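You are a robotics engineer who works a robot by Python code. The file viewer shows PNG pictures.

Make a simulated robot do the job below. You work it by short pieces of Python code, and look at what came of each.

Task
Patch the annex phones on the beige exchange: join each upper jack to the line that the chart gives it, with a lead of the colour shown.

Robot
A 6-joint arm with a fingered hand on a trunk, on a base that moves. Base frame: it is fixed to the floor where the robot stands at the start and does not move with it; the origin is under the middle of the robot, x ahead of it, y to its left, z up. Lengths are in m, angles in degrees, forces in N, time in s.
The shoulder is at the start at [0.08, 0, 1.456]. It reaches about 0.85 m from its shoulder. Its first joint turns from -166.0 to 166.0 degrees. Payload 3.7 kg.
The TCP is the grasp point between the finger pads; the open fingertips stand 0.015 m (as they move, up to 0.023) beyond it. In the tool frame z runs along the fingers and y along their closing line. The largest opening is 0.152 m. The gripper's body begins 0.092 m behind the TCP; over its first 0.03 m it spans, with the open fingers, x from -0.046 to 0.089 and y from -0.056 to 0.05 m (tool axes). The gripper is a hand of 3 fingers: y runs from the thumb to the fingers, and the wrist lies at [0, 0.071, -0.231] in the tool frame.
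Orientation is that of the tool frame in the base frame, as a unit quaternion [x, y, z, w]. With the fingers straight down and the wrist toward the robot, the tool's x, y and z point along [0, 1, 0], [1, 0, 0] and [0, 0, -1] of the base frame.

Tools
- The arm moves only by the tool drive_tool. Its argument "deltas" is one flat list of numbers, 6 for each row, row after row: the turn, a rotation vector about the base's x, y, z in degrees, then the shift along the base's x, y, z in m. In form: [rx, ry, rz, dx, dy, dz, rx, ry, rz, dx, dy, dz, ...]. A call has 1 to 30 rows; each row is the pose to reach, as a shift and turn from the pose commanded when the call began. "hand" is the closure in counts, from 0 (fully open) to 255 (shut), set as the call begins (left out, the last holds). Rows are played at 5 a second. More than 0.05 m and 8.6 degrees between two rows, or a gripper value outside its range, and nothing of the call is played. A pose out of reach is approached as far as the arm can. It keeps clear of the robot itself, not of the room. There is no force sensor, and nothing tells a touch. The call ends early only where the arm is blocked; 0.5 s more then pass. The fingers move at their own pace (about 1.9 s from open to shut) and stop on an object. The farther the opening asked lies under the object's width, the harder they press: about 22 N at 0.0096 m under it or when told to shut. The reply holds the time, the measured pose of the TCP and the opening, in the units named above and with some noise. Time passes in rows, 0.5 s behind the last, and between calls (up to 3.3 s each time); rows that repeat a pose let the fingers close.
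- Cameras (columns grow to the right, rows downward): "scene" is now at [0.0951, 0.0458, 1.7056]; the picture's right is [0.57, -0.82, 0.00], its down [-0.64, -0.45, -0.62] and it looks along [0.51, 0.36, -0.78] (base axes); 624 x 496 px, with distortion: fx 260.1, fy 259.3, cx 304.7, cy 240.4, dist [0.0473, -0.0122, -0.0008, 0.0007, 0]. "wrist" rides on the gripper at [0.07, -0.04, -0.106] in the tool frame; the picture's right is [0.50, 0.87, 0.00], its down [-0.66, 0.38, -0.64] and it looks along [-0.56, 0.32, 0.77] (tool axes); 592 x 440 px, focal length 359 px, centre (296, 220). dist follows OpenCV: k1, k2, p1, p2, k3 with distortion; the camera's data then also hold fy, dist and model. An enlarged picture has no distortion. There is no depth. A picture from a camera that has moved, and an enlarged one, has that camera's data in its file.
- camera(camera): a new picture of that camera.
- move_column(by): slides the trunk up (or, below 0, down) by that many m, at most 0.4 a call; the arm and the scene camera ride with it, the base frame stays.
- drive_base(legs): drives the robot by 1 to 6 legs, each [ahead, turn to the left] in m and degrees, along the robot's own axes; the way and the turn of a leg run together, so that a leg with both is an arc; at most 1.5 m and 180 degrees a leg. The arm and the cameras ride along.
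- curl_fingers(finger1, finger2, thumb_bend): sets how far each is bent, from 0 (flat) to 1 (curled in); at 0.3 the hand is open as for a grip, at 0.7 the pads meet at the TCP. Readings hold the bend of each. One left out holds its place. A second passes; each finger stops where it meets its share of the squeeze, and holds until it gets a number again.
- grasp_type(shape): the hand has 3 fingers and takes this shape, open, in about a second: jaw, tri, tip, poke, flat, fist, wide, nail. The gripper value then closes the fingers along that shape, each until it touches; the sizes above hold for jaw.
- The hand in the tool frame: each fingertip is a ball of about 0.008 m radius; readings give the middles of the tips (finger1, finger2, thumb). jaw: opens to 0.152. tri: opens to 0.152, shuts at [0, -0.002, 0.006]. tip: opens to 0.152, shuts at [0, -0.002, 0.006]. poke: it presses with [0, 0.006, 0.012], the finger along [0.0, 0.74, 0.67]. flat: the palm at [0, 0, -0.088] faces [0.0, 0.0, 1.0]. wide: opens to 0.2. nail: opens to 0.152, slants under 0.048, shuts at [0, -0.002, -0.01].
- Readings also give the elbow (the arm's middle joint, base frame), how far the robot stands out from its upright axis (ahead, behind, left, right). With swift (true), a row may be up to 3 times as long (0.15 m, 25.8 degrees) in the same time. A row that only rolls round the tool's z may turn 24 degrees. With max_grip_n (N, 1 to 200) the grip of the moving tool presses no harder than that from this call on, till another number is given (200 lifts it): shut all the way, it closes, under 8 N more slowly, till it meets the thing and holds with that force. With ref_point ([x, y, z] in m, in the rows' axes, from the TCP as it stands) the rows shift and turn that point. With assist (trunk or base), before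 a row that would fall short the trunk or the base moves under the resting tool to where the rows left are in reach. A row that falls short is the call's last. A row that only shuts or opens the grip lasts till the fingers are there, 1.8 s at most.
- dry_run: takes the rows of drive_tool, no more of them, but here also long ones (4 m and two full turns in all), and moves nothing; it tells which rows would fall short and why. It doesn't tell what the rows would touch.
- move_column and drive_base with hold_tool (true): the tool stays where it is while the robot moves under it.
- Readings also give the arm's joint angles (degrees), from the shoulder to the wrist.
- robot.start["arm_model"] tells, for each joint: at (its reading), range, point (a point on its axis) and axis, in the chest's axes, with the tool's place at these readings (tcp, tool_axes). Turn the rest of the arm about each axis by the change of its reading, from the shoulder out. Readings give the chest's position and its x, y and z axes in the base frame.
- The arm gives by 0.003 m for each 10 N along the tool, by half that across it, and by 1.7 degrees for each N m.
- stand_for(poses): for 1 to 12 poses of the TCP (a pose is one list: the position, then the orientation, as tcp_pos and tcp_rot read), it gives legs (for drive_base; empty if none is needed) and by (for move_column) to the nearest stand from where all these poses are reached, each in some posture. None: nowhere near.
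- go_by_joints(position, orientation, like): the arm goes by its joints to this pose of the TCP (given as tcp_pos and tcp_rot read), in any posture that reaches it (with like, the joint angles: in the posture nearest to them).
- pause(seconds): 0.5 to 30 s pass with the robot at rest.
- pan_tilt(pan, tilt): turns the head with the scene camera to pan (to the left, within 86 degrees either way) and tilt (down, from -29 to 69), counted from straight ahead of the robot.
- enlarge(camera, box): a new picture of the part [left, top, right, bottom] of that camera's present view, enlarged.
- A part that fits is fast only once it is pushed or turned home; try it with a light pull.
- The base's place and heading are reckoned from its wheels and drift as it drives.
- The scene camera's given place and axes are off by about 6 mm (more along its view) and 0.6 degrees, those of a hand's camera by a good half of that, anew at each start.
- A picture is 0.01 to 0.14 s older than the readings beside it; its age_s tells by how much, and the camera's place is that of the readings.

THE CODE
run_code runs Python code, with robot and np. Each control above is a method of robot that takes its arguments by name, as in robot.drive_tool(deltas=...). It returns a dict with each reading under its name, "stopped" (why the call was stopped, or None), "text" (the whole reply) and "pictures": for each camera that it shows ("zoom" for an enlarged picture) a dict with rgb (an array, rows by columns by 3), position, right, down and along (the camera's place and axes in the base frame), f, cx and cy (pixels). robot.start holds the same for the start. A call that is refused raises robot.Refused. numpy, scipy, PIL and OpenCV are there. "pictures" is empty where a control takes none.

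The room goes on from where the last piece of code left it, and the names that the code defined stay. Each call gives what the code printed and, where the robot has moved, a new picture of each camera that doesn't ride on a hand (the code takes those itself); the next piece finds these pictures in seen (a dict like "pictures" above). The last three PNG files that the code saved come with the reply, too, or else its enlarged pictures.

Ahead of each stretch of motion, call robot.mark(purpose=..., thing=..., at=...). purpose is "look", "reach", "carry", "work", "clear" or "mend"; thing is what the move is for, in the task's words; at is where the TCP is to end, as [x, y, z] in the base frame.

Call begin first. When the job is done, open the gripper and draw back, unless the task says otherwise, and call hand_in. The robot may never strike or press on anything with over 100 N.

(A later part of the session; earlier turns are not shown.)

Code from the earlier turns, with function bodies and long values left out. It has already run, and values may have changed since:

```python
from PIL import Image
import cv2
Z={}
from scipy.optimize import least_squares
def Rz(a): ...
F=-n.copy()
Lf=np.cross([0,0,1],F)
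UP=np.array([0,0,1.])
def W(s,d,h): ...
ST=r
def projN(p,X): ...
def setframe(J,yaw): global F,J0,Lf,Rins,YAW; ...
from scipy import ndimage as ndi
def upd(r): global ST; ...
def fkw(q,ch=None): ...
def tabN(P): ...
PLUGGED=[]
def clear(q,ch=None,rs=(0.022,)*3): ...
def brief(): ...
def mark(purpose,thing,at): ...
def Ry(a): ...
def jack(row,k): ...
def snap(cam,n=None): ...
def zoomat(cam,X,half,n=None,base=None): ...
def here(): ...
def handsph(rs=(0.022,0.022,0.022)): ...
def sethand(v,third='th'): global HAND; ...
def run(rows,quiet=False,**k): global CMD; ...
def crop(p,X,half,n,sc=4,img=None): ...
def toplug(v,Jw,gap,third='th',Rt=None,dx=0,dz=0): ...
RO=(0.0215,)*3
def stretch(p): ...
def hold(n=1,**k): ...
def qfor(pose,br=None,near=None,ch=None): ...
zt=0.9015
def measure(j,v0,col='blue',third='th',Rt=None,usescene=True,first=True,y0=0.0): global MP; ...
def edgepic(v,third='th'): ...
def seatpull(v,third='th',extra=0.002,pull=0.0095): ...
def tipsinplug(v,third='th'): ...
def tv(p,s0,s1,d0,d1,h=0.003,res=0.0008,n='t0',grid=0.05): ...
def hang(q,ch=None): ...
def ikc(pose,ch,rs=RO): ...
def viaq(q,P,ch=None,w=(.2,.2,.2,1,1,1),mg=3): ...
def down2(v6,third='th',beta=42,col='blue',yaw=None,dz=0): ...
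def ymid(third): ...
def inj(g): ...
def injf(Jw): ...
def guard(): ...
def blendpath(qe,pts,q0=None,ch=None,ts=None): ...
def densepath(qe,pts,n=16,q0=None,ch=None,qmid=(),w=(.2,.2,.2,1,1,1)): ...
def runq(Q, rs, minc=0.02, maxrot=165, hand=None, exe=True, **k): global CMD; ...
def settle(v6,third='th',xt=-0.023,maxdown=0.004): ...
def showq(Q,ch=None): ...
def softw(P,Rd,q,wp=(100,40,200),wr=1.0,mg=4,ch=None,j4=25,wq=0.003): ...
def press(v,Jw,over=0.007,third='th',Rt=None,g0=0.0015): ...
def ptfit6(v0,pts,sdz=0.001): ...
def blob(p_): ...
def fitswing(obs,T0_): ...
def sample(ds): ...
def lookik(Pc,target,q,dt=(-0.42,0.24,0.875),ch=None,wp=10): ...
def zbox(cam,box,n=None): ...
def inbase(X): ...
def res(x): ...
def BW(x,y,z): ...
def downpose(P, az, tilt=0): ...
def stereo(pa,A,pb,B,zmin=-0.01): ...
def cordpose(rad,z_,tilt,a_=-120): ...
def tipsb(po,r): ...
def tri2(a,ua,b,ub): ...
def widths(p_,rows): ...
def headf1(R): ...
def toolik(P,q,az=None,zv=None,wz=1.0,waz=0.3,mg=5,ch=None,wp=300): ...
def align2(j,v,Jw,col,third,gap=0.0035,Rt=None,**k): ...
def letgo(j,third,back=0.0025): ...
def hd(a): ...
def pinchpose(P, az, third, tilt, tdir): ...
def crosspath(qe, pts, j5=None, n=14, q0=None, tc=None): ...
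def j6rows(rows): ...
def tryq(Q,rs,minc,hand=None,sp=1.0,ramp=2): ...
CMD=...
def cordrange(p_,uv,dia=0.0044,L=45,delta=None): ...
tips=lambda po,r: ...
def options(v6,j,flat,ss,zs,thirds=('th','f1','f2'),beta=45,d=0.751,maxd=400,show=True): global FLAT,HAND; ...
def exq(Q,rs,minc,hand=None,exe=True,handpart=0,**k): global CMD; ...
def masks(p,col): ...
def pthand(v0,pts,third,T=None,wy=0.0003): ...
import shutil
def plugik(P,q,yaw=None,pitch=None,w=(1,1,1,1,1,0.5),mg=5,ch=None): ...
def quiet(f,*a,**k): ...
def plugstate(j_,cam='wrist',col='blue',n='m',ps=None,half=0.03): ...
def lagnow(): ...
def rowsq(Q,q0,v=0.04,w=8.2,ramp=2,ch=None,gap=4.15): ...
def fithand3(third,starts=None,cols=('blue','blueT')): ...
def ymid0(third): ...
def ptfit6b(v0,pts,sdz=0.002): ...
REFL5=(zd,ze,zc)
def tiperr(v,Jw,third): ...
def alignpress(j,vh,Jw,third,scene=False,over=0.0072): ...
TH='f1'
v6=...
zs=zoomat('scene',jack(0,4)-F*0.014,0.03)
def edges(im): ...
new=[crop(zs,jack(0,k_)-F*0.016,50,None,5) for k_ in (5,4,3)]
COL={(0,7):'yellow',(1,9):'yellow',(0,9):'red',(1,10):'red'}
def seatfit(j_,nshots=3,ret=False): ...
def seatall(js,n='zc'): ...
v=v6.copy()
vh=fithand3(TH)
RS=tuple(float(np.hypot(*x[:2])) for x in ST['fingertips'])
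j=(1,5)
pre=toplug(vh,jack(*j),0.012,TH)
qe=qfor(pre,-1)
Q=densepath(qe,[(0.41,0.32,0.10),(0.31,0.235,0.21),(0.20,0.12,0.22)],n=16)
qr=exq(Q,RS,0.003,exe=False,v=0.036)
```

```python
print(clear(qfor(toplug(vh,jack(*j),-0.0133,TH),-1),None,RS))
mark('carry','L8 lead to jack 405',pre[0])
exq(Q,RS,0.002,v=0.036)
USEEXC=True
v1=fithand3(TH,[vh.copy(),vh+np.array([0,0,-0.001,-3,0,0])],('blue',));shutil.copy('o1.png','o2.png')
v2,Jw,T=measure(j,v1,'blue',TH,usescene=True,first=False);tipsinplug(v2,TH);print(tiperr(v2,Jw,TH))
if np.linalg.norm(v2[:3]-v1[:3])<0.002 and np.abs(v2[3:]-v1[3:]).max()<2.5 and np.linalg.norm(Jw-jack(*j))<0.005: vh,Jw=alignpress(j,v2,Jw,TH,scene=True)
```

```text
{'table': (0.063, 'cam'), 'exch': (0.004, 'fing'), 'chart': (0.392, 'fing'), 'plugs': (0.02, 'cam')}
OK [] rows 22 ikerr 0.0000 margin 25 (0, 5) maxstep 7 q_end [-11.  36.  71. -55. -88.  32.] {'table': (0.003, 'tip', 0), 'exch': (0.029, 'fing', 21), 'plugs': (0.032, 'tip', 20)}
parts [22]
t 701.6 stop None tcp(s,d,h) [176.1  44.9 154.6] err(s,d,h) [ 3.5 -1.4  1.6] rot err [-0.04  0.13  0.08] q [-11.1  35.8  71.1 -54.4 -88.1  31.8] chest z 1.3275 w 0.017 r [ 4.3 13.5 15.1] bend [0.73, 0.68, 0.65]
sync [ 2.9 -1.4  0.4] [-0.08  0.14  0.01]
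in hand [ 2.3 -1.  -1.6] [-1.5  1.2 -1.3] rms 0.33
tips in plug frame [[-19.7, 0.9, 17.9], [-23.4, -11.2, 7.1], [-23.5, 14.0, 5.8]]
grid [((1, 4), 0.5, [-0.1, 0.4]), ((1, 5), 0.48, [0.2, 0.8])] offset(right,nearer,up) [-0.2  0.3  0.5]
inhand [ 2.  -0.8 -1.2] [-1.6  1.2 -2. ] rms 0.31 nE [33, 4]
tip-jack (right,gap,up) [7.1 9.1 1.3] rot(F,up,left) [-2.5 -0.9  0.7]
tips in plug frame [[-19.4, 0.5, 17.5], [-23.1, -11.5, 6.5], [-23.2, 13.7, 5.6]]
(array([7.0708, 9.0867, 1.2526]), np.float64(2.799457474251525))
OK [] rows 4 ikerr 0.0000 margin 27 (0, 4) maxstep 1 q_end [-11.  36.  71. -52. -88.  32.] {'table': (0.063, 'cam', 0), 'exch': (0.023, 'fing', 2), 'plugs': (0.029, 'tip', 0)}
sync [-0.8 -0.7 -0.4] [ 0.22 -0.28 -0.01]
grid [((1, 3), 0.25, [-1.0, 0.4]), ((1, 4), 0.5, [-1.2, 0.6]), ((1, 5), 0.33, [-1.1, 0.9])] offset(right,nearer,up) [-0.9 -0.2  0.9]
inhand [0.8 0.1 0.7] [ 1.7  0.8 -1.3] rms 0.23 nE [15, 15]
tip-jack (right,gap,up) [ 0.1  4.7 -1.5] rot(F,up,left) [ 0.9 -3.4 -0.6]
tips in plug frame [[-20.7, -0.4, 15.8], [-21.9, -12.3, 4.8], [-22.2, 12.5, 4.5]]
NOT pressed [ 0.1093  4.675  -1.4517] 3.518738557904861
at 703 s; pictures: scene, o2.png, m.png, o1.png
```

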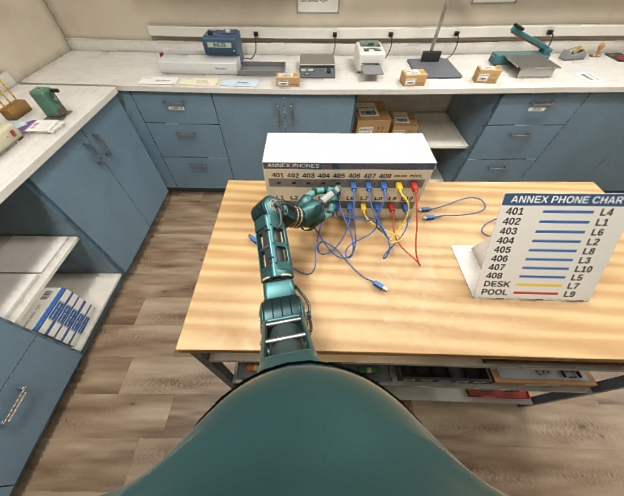

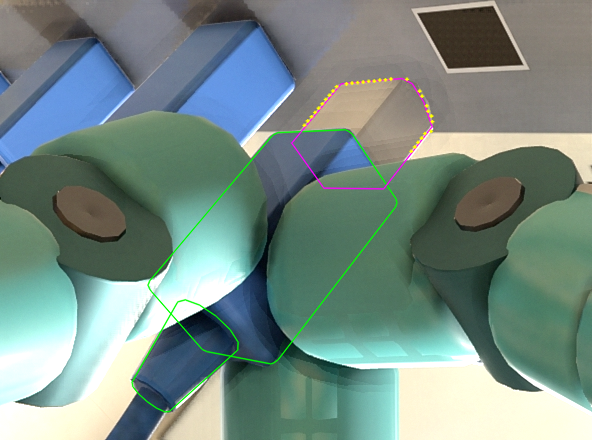

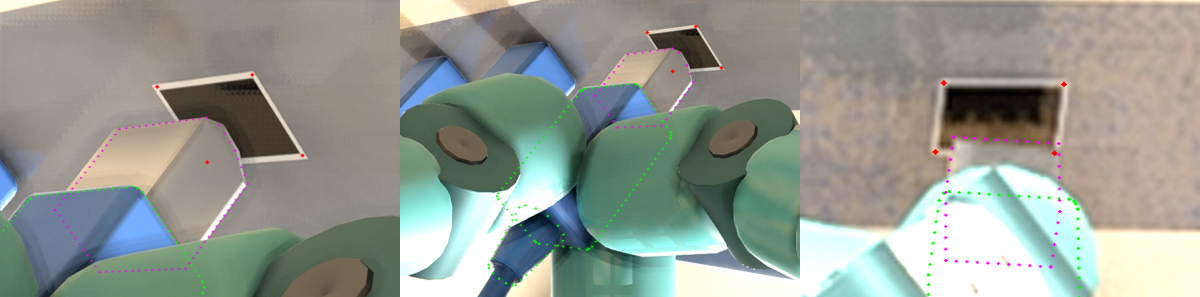

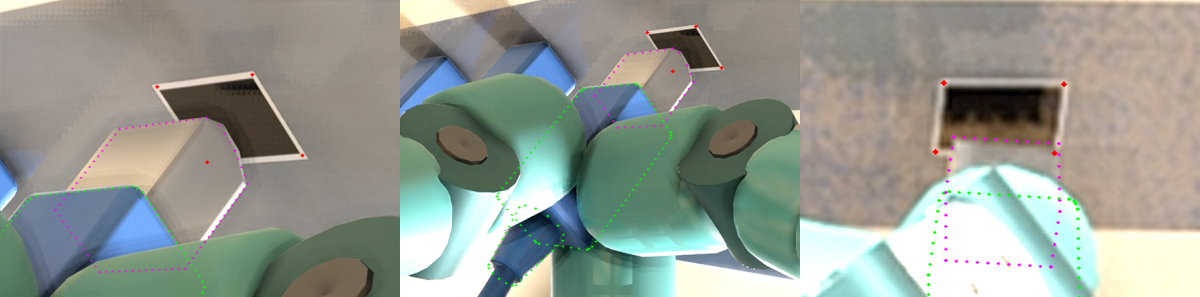

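```python
v2,Jw,T=measure(j,vh,'blue',TH,usescene=True,first=False);shutil.copy('m.png','o1.png');tipsinplug(v2,TH)
if np.linalg.norm(v2[:3]-vh[:3])<0.002 and np.abs(v2[3:]-vh[3:]).max()<2.5:
    vh=v2;press(vh,Jw,0.0072,TH,g0=0.002)
```

```text
grid [((1, 3), 0.25, [-1.0, 0.4]), ((1, 4), 0.5, [-1.2, 0.6]), ((1, 5), 0.33, [-1.1, 0.9])] offset(right,nearer,up) [-0.9 -0.2  0.9]
inhand [0.6 0.2 1. ] [2.2 0.7 0.2] rms 0.25 nE [24, 19]
tip-jack (right,gap,up) [ 0.1  4.9 -1.6] rot(F,up,left) [ 2.4 -3.8 -0.7]
tips in plug frame [[-20.6, -0.2, 15.5], [-21.7, -12.4, 4.9], [-22.0, 12.4, 3.8]]
OK [] rows 9 ikerr 0.0000 margin 30 (0, 4) maxstep 5 q_end [-10.  39.  66. -52. -82.  30.] {'table': (0.063, 'cam', 0), 'exch': (-0.002, 'fing', 8), 'plugs': (0.021, 'cam', 8)}
t 705.2 stop None tcp(s,d,h) [170.2  21.1 153.2] err(s,d,h) [-0.1  6.7 -0.2] rot err [-0.12  0.07 -0.35] q [-10.   38.2  66.3 -52.6 -82.6  30.5] chest z 1.3267 w 0.0178 r [ 2.7 12.2 14.4] bend [0.74, 0.69, 0.65]
body front (if unslipped) depth -1.7 lag [-0.7  5.6  0.7] tips [[0.0024, 0.0013, -0.001], [-0.0108, 0.0057, 0.0035], [0.0003, -0.0144, 0.0047]]
at 705 s; pictures: scene, o1.png, m.png
```

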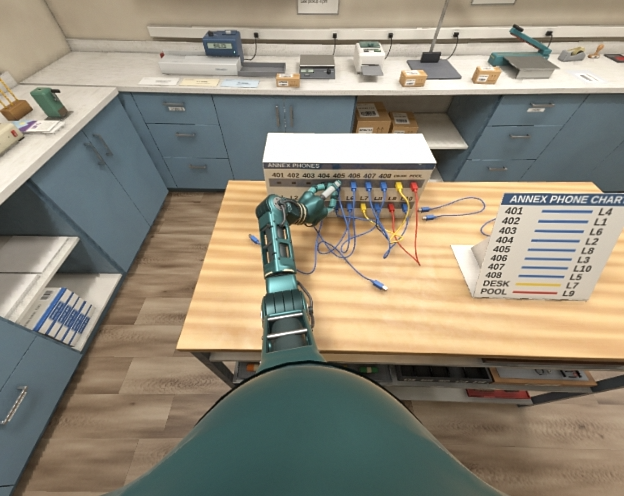

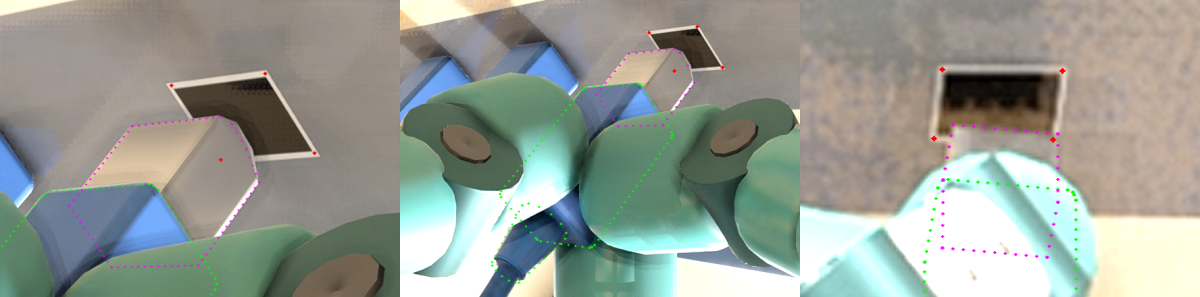

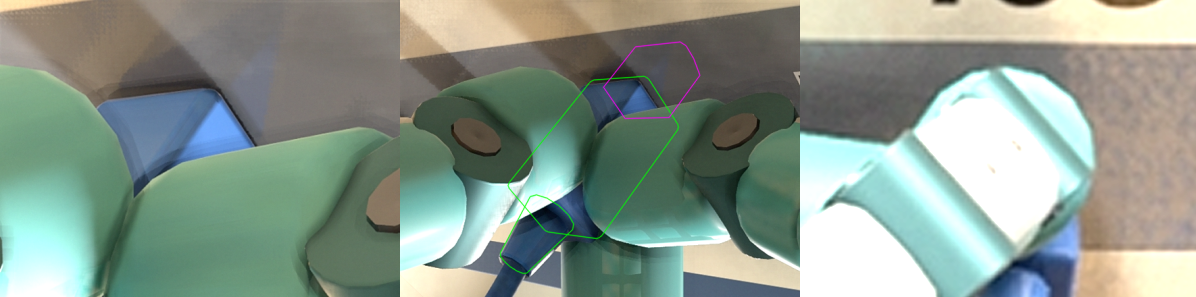

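```python
seatpull(vh,TH,extra=0,pull=0.009)
w=snap('wrist','w0');p=snap('scene');tv(p,-0.2,0.5,0.0,0.45,res=0.0008)
```

```text
lags [-0.7  5.6  0.7] [-0.7  5.6  0.7] [-0.1 -0.7  0.4] [[0.0024, 0.0027, 0.0003], [-0.0106, 0.0069, 0.0046], [0.0003, -0.0144, 0.0047]]
at 706 s; pictures: scene, m.png, w0.png, t0.png
```

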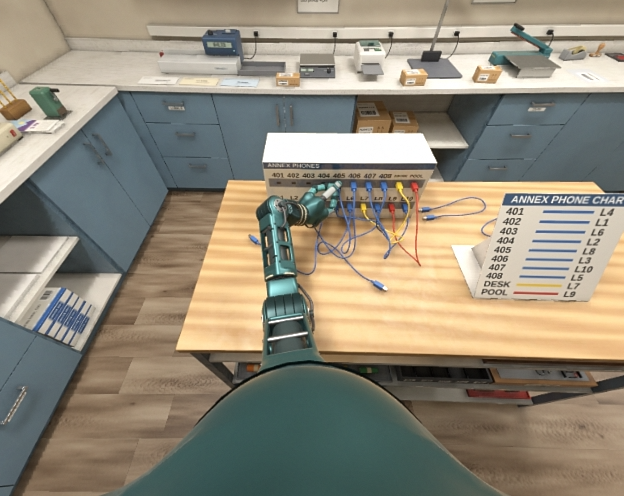

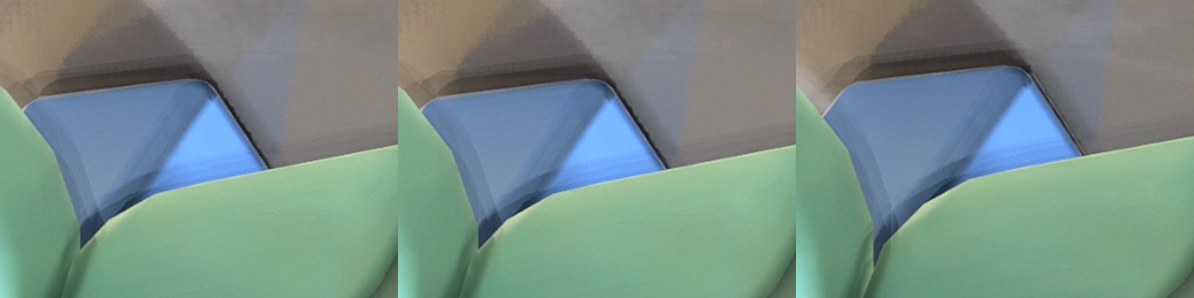

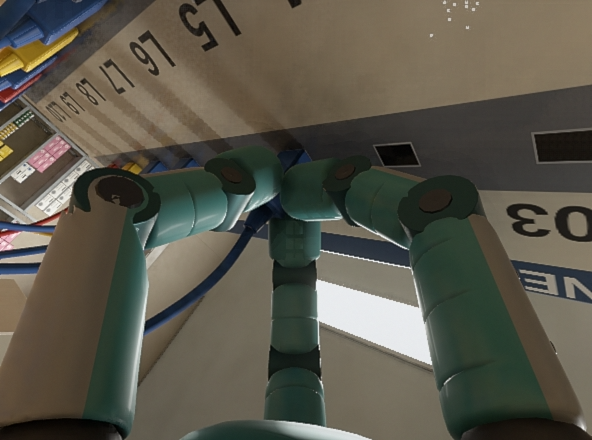

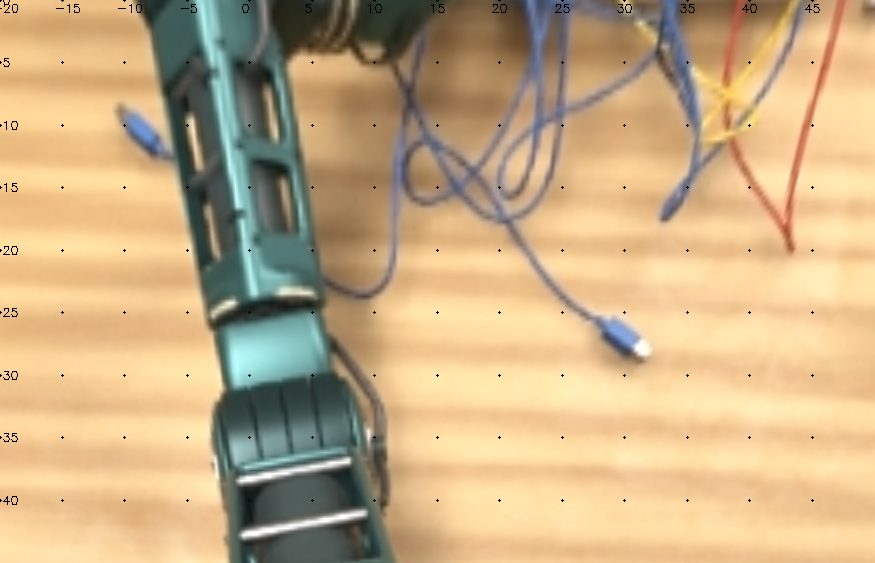

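```python
seatpull(vh,TH,extra=0,pull=0.0027)
```

```text
lags [-0.1 -0.7  0.4] [-0.1 -0.7  0.4] [ 0.7 -3.1  0.1] [[0.0019, 0.0008, -0.0007], [-0.0117, 0.007, 0.0052], [-0.0008, -0.014, 0.0051]]
at 707 s; pictures: scene, m.png
```

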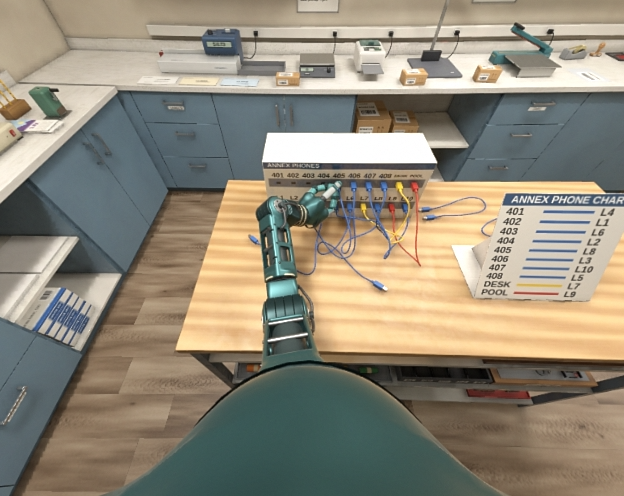

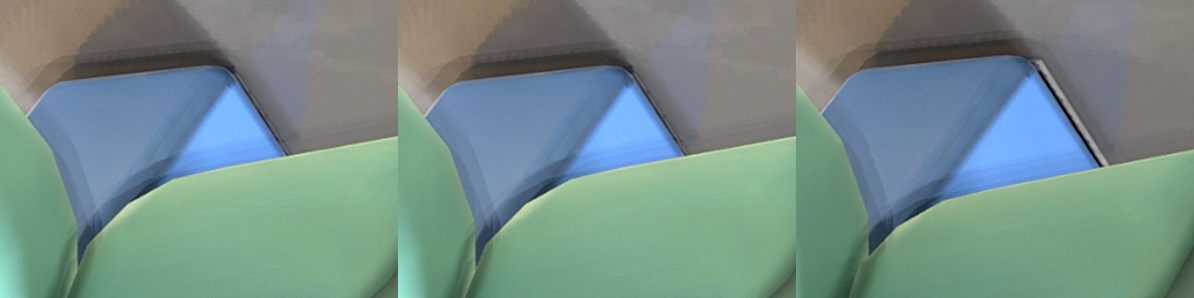

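```python
a_,la=edgepic(vh,TH);za=zoomat('wrist',Jw-F*0.001,0.011)
hold(5);b_,lb=edgepic(vh,TH);zb=zoomat('wrist',Jw-F*0.001,0.011)
print(la,lb,ST['fingertips']);Image.fromarray(np.hstack([stretch(za)['rgb'],stretch(zb)['rgb']])).save('m.png')
```

```text
[ 0.7 -3.1  0.1] [ 0.3 -3.2  0.2] [[0.0019, 0.0008, -0.0007], [-0.0117, 0.007, 0.0052], [-0.0008, -0.014, 0.0051]]
at 709 s; pictures: scene, m.png
```

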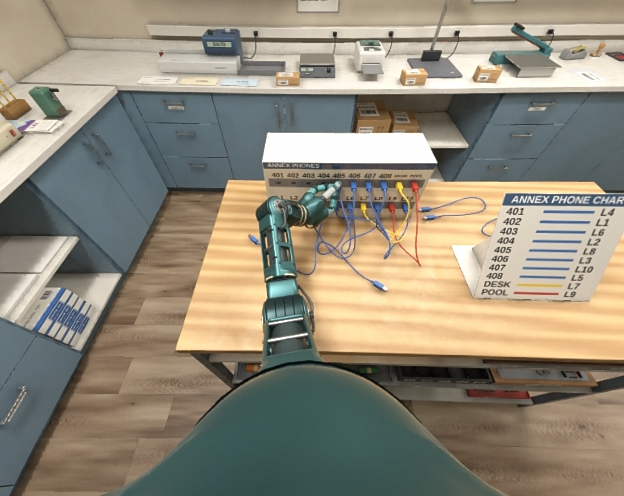

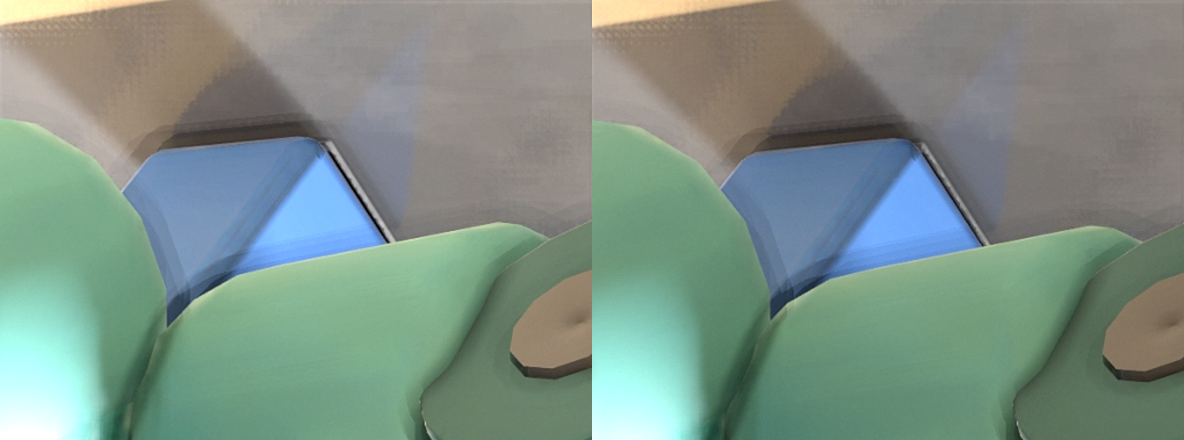

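```python
run([(CMD[0]+F*0.003,CMD[1]),(CMD[0]+F*0.0062,CMD[1])],quiet=True);print(lagnow());za=zoomat('wrist',Jw-F*0.001,0.011)
letgo(j,TH,back=-0.001);zb=zoomat('wrist',Jw-F*0.001,0.011)
Image.fromarray(np.hstack([stretch(za)['rgb'],stretch(zb)['rgb']])).save('m.png')
USEEXC=False
pg=zoomat('scene',W(0.62,-0.01,0.006),0.16,'z1')
```

```text
[ 0.1  3.6 -0.2]
t 711.4 stop None tcp(s,d,h) [170.5  21.9 154.7] err(s,d,h) [0.2 1.1 1.3] rot err [-0.1  -0.04  0.19] q [ -9.9  37.1  68.7 -52.5 -82.8  29.3] chest z 1.3268 w 0.0124 r [ 9.7 19.9 21.1] bend [0.69, 0.64, 0.63]
at 711 s; pictures: scene, m.png, z1.png
```

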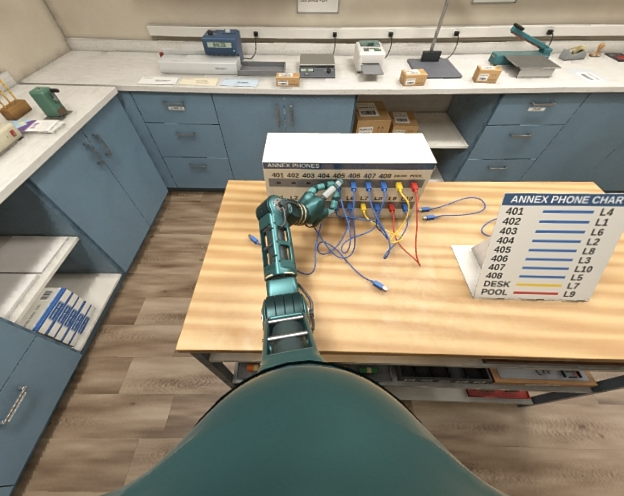

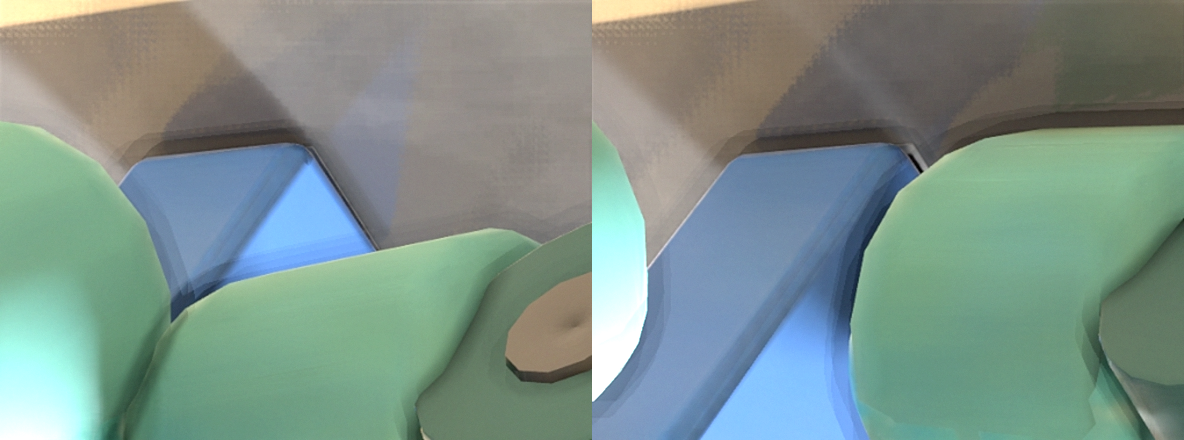

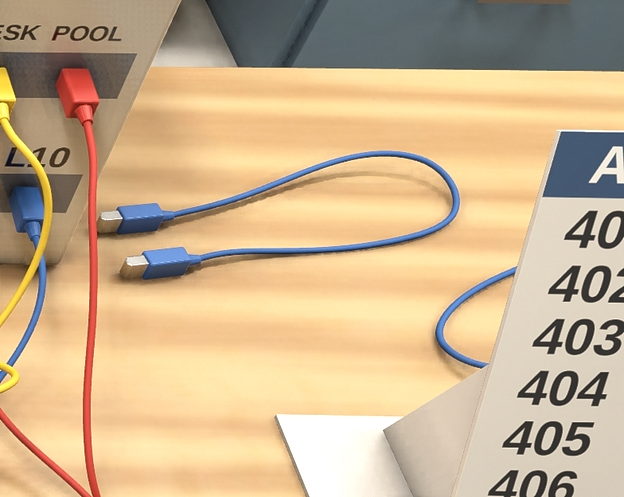

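```python
mark('work','plug in jack 405, light pull',CMD[0]-F*0.005)
hold(1,max_grip_n=5)
upd(robot.curl_fingers(finger1=0.675,finger2=0.72,thumb_bend=0.72));brief();print(ST['fingertips']);tipsinplug(vh,TH)
za=zoomat('wrist',Jw-F*0.004,0.016);print(lagnow())
run([(CMD[0]-F*0.0015*k_,CMD[1]) for k_ in (1,2,3)],quiet=True);print(lagnow(),ST['fingertips'])
zb=zoomat('wrist',Jw-F*0.004,0.016)
Image.fromarray(np.hstack([stretch(za)['rgb'],stretch(zb)['rgb']])).save('m.png')
```

```text
t 713.0 stop None tcp(s,d,h) [170.3  23.2 154.8] err(s,d,h) [-0.   2.4  1.4] rot err [-0.13 -0.06  0.06] q [-10.   37.1  68.8 -52.4 -82.9  29.3] chest z 1.3267 w 0.0103 r [13.5 15.4 15.7] bend [0.67, 0.66, 0.67]
[[0.0118, 0.0065, 0.0052], [-0.0132, 0.0079, 0.0063], [-0.0003, -0.0157, 0.0066]]
tips in plug frame [[-9.3, -0.1, 19.7], [-21.4, -13.7, 2.5], [-21.3, 13.2, 1.7]]
[-0.6  0.5  0.5]
[ 0.1 -1.5  0.5] [[0.0118, 0.0065, 0.0052], [-0.013, 0.0075, 0.0071], [-0.0009, -0.015, 0.0078]]
at 714 s; pictures: scene, m.png
```

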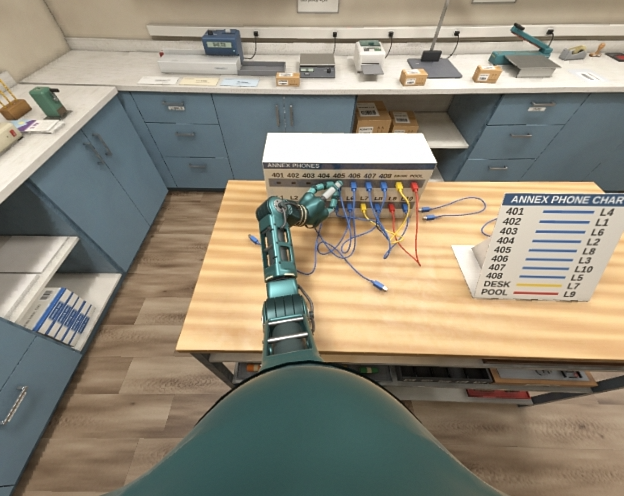

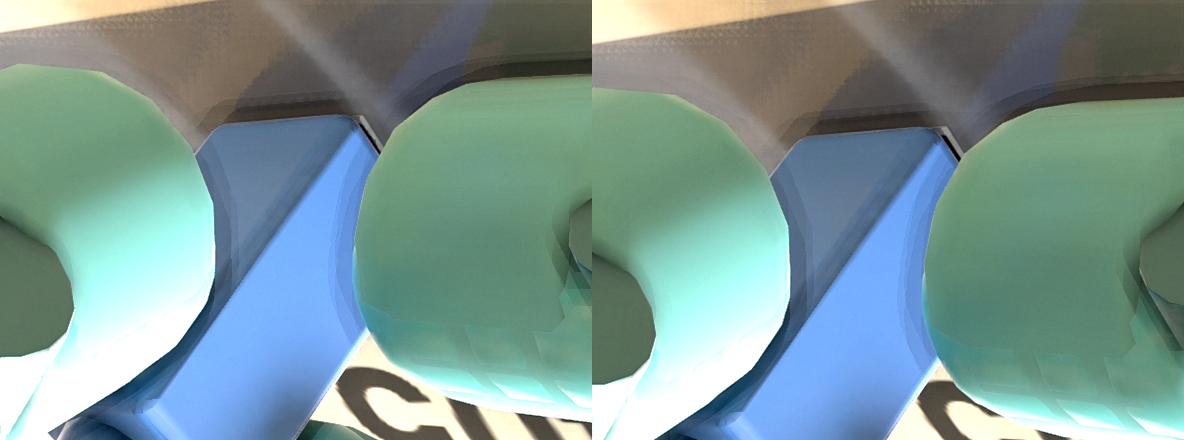

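```python
run([(CMD[0]-F*0.00125*k_,CMD[1]) for k_ in (1,2)],quiet=True);print(lagnow(),ST['fingertips'],tabN(here()[0]).round(4))
zc=zoomat('wrist',Jw-F*0.004,0.016)
Image.fromarray(np.hstack([stretch(zb)['rgb'],stretch(zc)['rgb']])).save('m.png')
```

```text
[ 0.1 -1.2 -0.4] [[0.0118, 0.0065, 0.0052], [-0.0144, 0.0086, 0.0069], [-0.0009, -0.015, 0.0078]] [0.1704 0.0266 0.153 ]
at 715 s; pictures: scene, m.png
```

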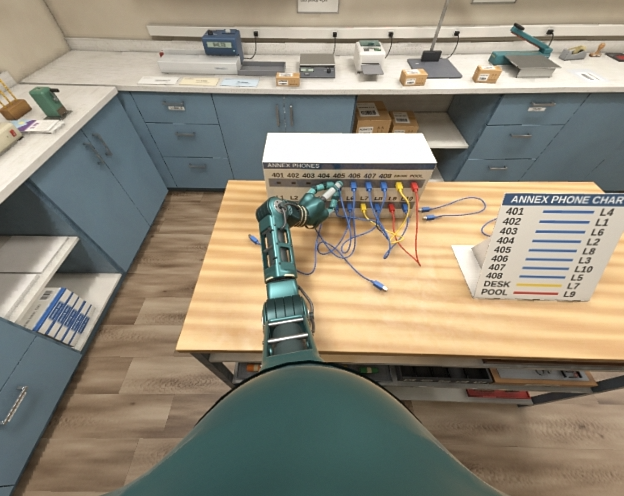

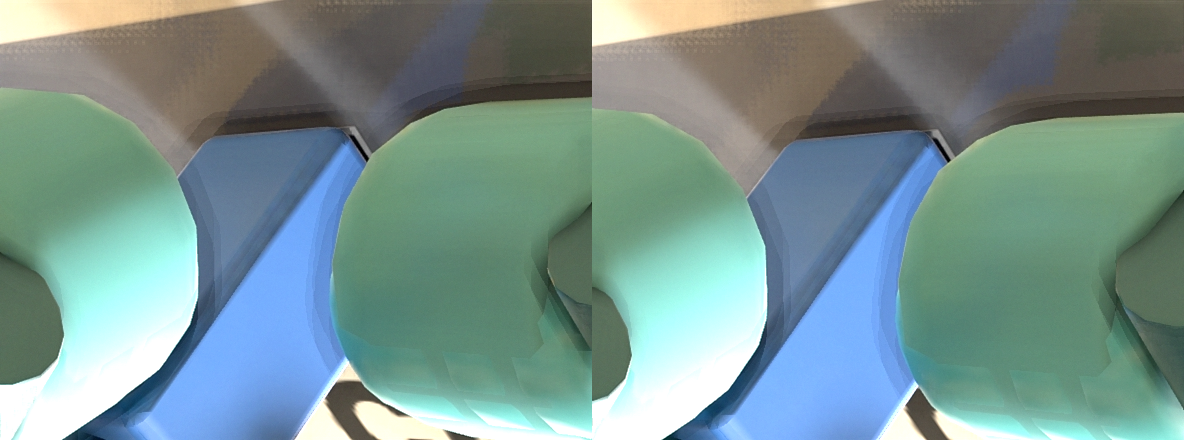

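```python
mark('clear','plug in jack 405',CMD[0]-CMD[1][:,2]*0.06)
upd(robot.curl_fingers(finger1=0.675,finger2=0.64,thumb_bend=0.635));brief()
z=zoomat('scene',W(0.64,0.1,0.06),0.2,'z1')
for n in ('w1','w2','s1','big','all','chart'):
    print(n,np.round(Z[n]['position'],2),tabN(np.array(Z[n]['position'])).round(2),Z[n]['rgb'].shape,round(Z[n]['f']))
q=np.array([0,60,2,0,0,0.]);ps=fkw(q)[2];print(np.linalg.norm(ps[4]-ps[1]),[tabN(x).round(3) for x in ps]);print(handsph(RO)[-12:])
```

```text
t 715.9 stop None tcp(s,d,h) [170.6  26.9 153.8] err(s,d,h) [ 0.3 -0.9  0.4] rot err [-0.07 -0.12  0.13] q [-10.   36.1  70.4 -52.4 -83.3  28.9] chest z 1.3268 w 0.0151 r [13.5 19.5 21.4] bend [0.67, 0.64, 0.64]
w1 [0.5  0.41 1.04] [0.2  0.43 0.14] (440, 592, 3) 888
w2 [0.3  0.56 1.23] [0.02 0.6  0.32] (440, 592, 3) 1757
s1 [0.1  0.05 1.71] [0.5  0.89 0.8 ] (497, 624, 3) 1419
big [0.1  0.05 1.71] [0.5  0.89 0.8 ] (497, 624, 3) 604
all [0.27 0.42 1.71] [0.15 0.66 0.81] (497, 624, 3) 630
chart [0.1  0.05 1.71] [0.5  0.89 0.8 ] (497, 624, 3) 962
0.6041776118956473 [array([0.089, 0.671, 0.524]), array([0.089, 0.671, 0.425]), array([0.088, 0.358, 0.285]), array([0.088, 0.3  , 0.215]), array([0.088, 0.143, 0.131]), array([0.088, 0.081, 0.098])]
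[(array([-0.0329, -0.019 , -0.1   ]), 0.012, 'palm'), (array([-0.0329, -0.019 , -0.13  ]), 0.012, 'palm'), (array([-0.019 , -0.0329, -0.1   ]), 0.012, 'palm'), (array([-0.019 , -0.0329, -0.13  ]), 0.012, 'palm'), (array([-0.   , -0.038, -0.1  ]), 0.012, 'palm'), (array([-0.   , -0.038, -0.13 ]), 0.012, 'palm'), (array([ 0.019 , -0.0329, -0.1   ]), 0.012, 'palm'), (array([ 0.019 , -0.0329, -0.13  ]), 0.012, 'palm'), (array([ 0.0329, -0.019 , -0.1   ]), 0.012, 'palm'), (array([ 0.0329, -0.019 , -0.13  ]), 0.012, 'palm'), (array([ 0.073, -0.042, -0.108]), 0.016, 'cam'), (array([ 0.   ,  0.026, -0.177]), 0.038, 'flange')]
at 716 s; pictures: scene, z1.png
```

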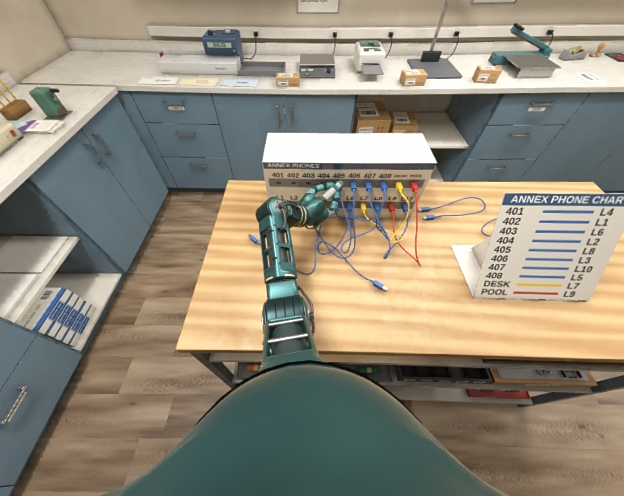

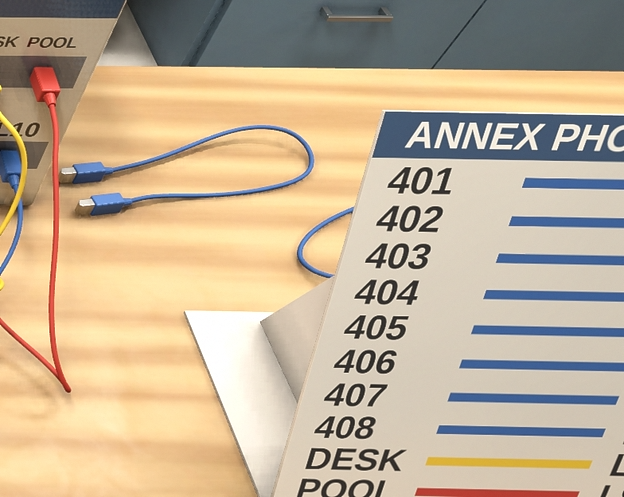

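```python
import inspect
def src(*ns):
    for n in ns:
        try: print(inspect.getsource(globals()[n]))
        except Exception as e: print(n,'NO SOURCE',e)
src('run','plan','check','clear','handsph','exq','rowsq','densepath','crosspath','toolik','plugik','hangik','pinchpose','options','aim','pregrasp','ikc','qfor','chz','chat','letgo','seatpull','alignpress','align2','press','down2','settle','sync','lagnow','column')
```

```text
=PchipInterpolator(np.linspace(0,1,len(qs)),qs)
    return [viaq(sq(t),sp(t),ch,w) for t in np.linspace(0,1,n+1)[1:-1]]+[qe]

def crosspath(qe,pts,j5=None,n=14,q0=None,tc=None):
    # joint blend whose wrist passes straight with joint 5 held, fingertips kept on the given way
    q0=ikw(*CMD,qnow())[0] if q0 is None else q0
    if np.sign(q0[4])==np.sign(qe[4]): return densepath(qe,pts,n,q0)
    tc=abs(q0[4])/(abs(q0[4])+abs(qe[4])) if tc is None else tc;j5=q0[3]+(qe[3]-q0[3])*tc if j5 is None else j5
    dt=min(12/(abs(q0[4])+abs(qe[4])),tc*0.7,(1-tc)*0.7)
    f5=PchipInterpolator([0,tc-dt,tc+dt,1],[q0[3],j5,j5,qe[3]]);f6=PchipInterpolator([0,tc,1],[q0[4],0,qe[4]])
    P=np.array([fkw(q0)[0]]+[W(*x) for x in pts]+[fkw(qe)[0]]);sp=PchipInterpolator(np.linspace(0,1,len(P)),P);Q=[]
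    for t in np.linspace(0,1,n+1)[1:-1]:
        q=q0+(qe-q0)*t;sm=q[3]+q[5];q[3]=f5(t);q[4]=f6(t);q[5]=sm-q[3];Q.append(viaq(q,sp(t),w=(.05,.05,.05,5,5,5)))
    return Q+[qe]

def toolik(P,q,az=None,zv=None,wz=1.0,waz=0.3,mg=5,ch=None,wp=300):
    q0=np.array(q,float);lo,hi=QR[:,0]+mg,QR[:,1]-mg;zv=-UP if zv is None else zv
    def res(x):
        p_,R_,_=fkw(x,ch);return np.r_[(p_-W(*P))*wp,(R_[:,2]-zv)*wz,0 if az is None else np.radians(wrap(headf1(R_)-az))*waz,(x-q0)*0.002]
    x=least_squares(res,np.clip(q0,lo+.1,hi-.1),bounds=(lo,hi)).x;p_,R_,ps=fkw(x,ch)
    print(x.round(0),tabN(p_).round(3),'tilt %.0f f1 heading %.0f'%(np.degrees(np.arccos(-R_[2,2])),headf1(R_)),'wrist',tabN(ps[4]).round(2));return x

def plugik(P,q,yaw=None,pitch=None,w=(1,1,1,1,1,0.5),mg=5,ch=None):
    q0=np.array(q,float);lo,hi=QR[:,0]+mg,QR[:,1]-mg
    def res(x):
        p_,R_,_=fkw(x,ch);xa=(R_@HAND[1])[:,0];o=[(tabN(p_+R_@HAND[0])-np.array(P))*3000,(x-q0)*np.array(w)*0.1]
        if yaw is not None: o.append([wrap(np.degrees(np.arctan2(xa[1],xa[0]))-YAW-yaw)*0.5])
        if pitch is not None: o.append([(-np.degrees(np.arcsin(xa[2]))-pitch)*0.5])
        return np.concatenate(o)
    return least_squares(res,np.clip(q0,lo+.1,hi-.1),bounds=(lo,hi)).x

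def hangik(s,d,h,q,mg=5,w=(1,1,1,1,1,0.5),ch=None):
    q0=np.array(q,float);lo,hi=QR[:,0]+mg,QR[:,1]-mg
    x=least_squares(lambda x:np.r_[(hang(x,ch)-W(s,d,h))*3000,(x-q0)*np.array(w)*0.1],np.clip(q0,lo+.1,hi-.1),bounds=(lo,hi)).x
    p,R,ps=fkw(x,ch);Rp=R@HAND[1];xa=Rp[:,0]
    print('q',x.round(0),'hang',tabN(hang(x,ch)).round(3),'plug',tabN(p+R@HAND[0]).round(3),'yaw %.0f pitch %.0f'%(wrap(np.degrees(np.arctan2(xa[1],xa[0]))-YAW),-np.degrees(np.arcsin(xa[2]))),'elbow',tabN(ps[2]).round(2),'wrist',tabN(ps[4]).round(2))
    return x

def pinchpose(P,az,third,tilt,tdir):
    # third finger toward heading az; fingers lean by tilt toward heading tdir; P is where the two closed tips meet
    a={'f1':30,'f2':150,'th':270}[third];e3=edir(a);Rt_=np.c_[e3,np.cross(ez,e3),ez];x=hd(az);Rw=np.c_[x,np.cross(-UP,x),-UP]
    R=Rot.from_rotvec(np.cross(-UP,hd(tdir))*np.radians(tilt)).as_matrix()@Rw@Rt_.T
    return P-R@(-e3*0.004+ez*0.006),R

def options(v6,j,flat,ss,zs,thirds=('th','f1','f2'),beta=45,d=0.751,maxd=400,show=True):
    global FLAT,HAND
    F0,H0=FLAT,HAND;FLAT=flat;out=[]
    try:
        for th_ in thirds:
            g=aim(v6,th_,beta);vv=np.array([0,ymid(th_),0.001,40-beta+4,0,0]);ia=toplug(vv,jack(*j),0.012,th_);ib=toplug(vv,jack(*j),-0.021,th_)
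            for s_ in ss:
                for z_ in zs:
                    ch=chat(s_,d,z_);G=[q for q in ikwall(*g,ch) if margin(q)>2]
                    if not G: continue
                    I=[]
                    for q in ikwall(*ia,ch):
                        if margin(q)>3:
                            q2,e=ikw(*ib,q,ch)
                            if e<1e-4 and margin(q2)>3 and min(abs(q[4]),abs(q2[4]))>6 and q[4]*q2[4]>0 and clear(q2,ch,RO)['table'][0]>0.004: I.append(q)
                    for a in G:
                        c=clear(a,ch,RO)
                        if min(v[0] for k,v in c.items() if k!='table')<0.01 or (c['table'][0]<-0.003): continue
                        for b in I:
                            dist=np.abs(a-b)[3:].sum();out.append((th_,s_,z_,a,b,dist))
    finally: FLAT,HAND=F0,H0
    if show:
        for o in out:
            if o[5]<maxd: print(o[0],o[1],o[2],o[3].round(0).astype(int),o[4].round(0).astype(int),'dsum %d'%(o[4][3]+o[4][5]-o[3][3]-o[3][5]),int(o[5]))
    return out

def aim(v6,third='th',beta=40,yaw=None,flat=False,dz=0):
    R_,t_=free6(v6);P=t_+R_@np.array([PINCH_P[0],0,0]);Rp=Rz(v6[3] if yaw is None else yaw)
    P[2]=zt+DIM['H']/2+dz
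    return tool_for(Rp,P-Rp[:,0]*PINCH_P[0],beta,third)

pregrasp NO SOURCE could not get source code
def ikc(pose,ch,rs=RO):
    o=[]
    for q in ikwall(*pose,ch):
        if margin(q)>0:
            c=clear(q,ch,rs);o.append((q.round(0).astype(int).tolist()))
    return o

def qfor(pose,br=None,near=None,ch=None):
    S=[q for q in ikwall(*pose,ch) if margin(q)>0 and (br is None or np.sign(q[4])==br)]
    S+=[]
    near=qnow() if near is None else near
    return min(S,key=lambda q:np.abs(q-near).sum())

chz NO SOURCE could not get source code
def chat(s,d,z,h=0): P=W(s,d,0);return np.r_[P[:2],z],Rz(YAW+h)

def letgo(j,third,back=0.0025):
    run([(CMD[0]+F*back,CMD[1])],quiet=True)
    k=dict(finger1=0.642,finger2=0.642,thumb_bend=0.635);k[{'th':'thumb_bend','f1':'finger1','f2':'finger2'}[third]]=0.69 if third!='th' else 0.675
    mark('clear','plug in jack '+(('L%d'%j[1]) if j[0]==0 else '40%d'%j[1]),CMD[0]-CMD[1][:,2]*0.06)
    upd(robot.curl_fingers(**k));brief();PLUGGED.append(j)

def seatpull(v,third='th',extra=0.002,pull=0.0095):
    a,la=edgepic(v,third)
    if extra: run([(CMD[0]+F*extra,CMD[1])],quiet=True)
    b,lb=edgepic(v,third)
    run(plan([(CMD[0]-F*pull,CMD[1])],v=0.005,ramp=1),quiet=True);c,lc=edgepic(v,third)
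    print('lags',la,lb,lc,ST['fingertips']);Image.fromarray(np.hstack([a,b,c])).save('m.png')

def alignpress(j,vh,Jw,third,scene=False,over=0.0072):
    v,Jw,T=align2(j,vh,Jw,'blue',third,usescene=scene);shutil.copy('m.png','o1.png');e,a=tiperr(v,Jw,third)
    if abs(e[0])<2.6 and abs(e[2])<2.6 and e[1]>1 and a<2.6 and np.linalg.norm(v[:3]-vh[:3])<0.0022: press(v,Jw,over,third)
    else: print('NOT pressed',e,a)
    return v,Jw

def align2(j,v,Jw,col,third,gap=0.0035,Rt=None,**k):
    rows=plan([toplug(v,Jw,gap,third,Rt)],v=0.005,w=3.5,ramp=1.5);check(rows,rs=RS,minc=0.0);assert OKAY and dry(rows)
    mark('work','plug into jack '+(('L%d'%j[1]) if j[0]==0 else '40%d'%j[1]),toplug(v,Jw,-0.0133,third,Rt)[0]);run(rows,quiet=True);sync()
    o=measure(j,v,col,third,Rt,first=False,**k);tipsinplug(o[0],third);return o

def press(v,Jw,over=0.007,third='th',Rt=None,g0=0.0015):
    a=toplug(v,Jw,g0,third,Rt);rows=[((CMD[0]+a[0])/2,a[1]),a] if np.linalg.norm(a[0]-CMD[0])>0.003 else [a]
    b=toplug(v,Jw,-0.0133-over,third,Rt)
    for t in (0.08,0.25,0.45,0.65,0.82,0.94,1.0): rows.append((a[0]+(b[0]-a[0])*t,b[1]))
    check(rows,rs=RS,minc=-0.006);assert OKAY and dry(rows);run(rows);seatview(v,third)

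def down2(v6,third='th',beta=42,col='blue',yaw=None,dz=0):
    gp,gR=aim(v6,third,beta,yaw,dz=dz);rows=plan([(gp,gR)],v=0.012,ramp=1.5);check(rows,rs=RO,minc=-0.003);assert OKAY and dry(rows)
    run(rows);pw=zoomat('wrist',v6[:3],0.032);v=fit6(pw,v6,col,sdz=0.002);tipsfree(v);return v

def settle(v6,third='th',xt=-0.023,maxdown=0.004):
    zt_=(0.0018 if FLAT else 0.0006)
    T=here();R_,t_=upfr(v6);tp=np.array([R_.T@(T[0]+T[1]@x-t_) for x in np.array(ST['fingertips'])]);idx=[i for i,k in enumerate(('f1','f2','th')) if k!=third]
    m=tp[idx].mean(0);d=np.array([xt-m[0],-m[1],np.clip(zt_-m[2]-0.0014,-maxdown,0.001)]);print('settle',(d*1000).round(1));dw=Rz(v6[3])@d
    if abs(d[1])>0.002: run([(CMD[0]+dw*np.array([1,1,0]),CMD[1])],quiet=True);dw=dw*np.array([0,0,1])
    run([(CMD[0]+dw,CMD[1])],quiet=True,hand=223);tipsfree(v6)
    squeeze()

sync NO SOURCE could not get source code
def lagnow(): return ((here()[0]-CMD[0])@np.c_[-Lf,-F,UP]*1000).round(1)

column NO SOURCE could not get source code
at 716 s; pictures: none, as the robot has not moved
```

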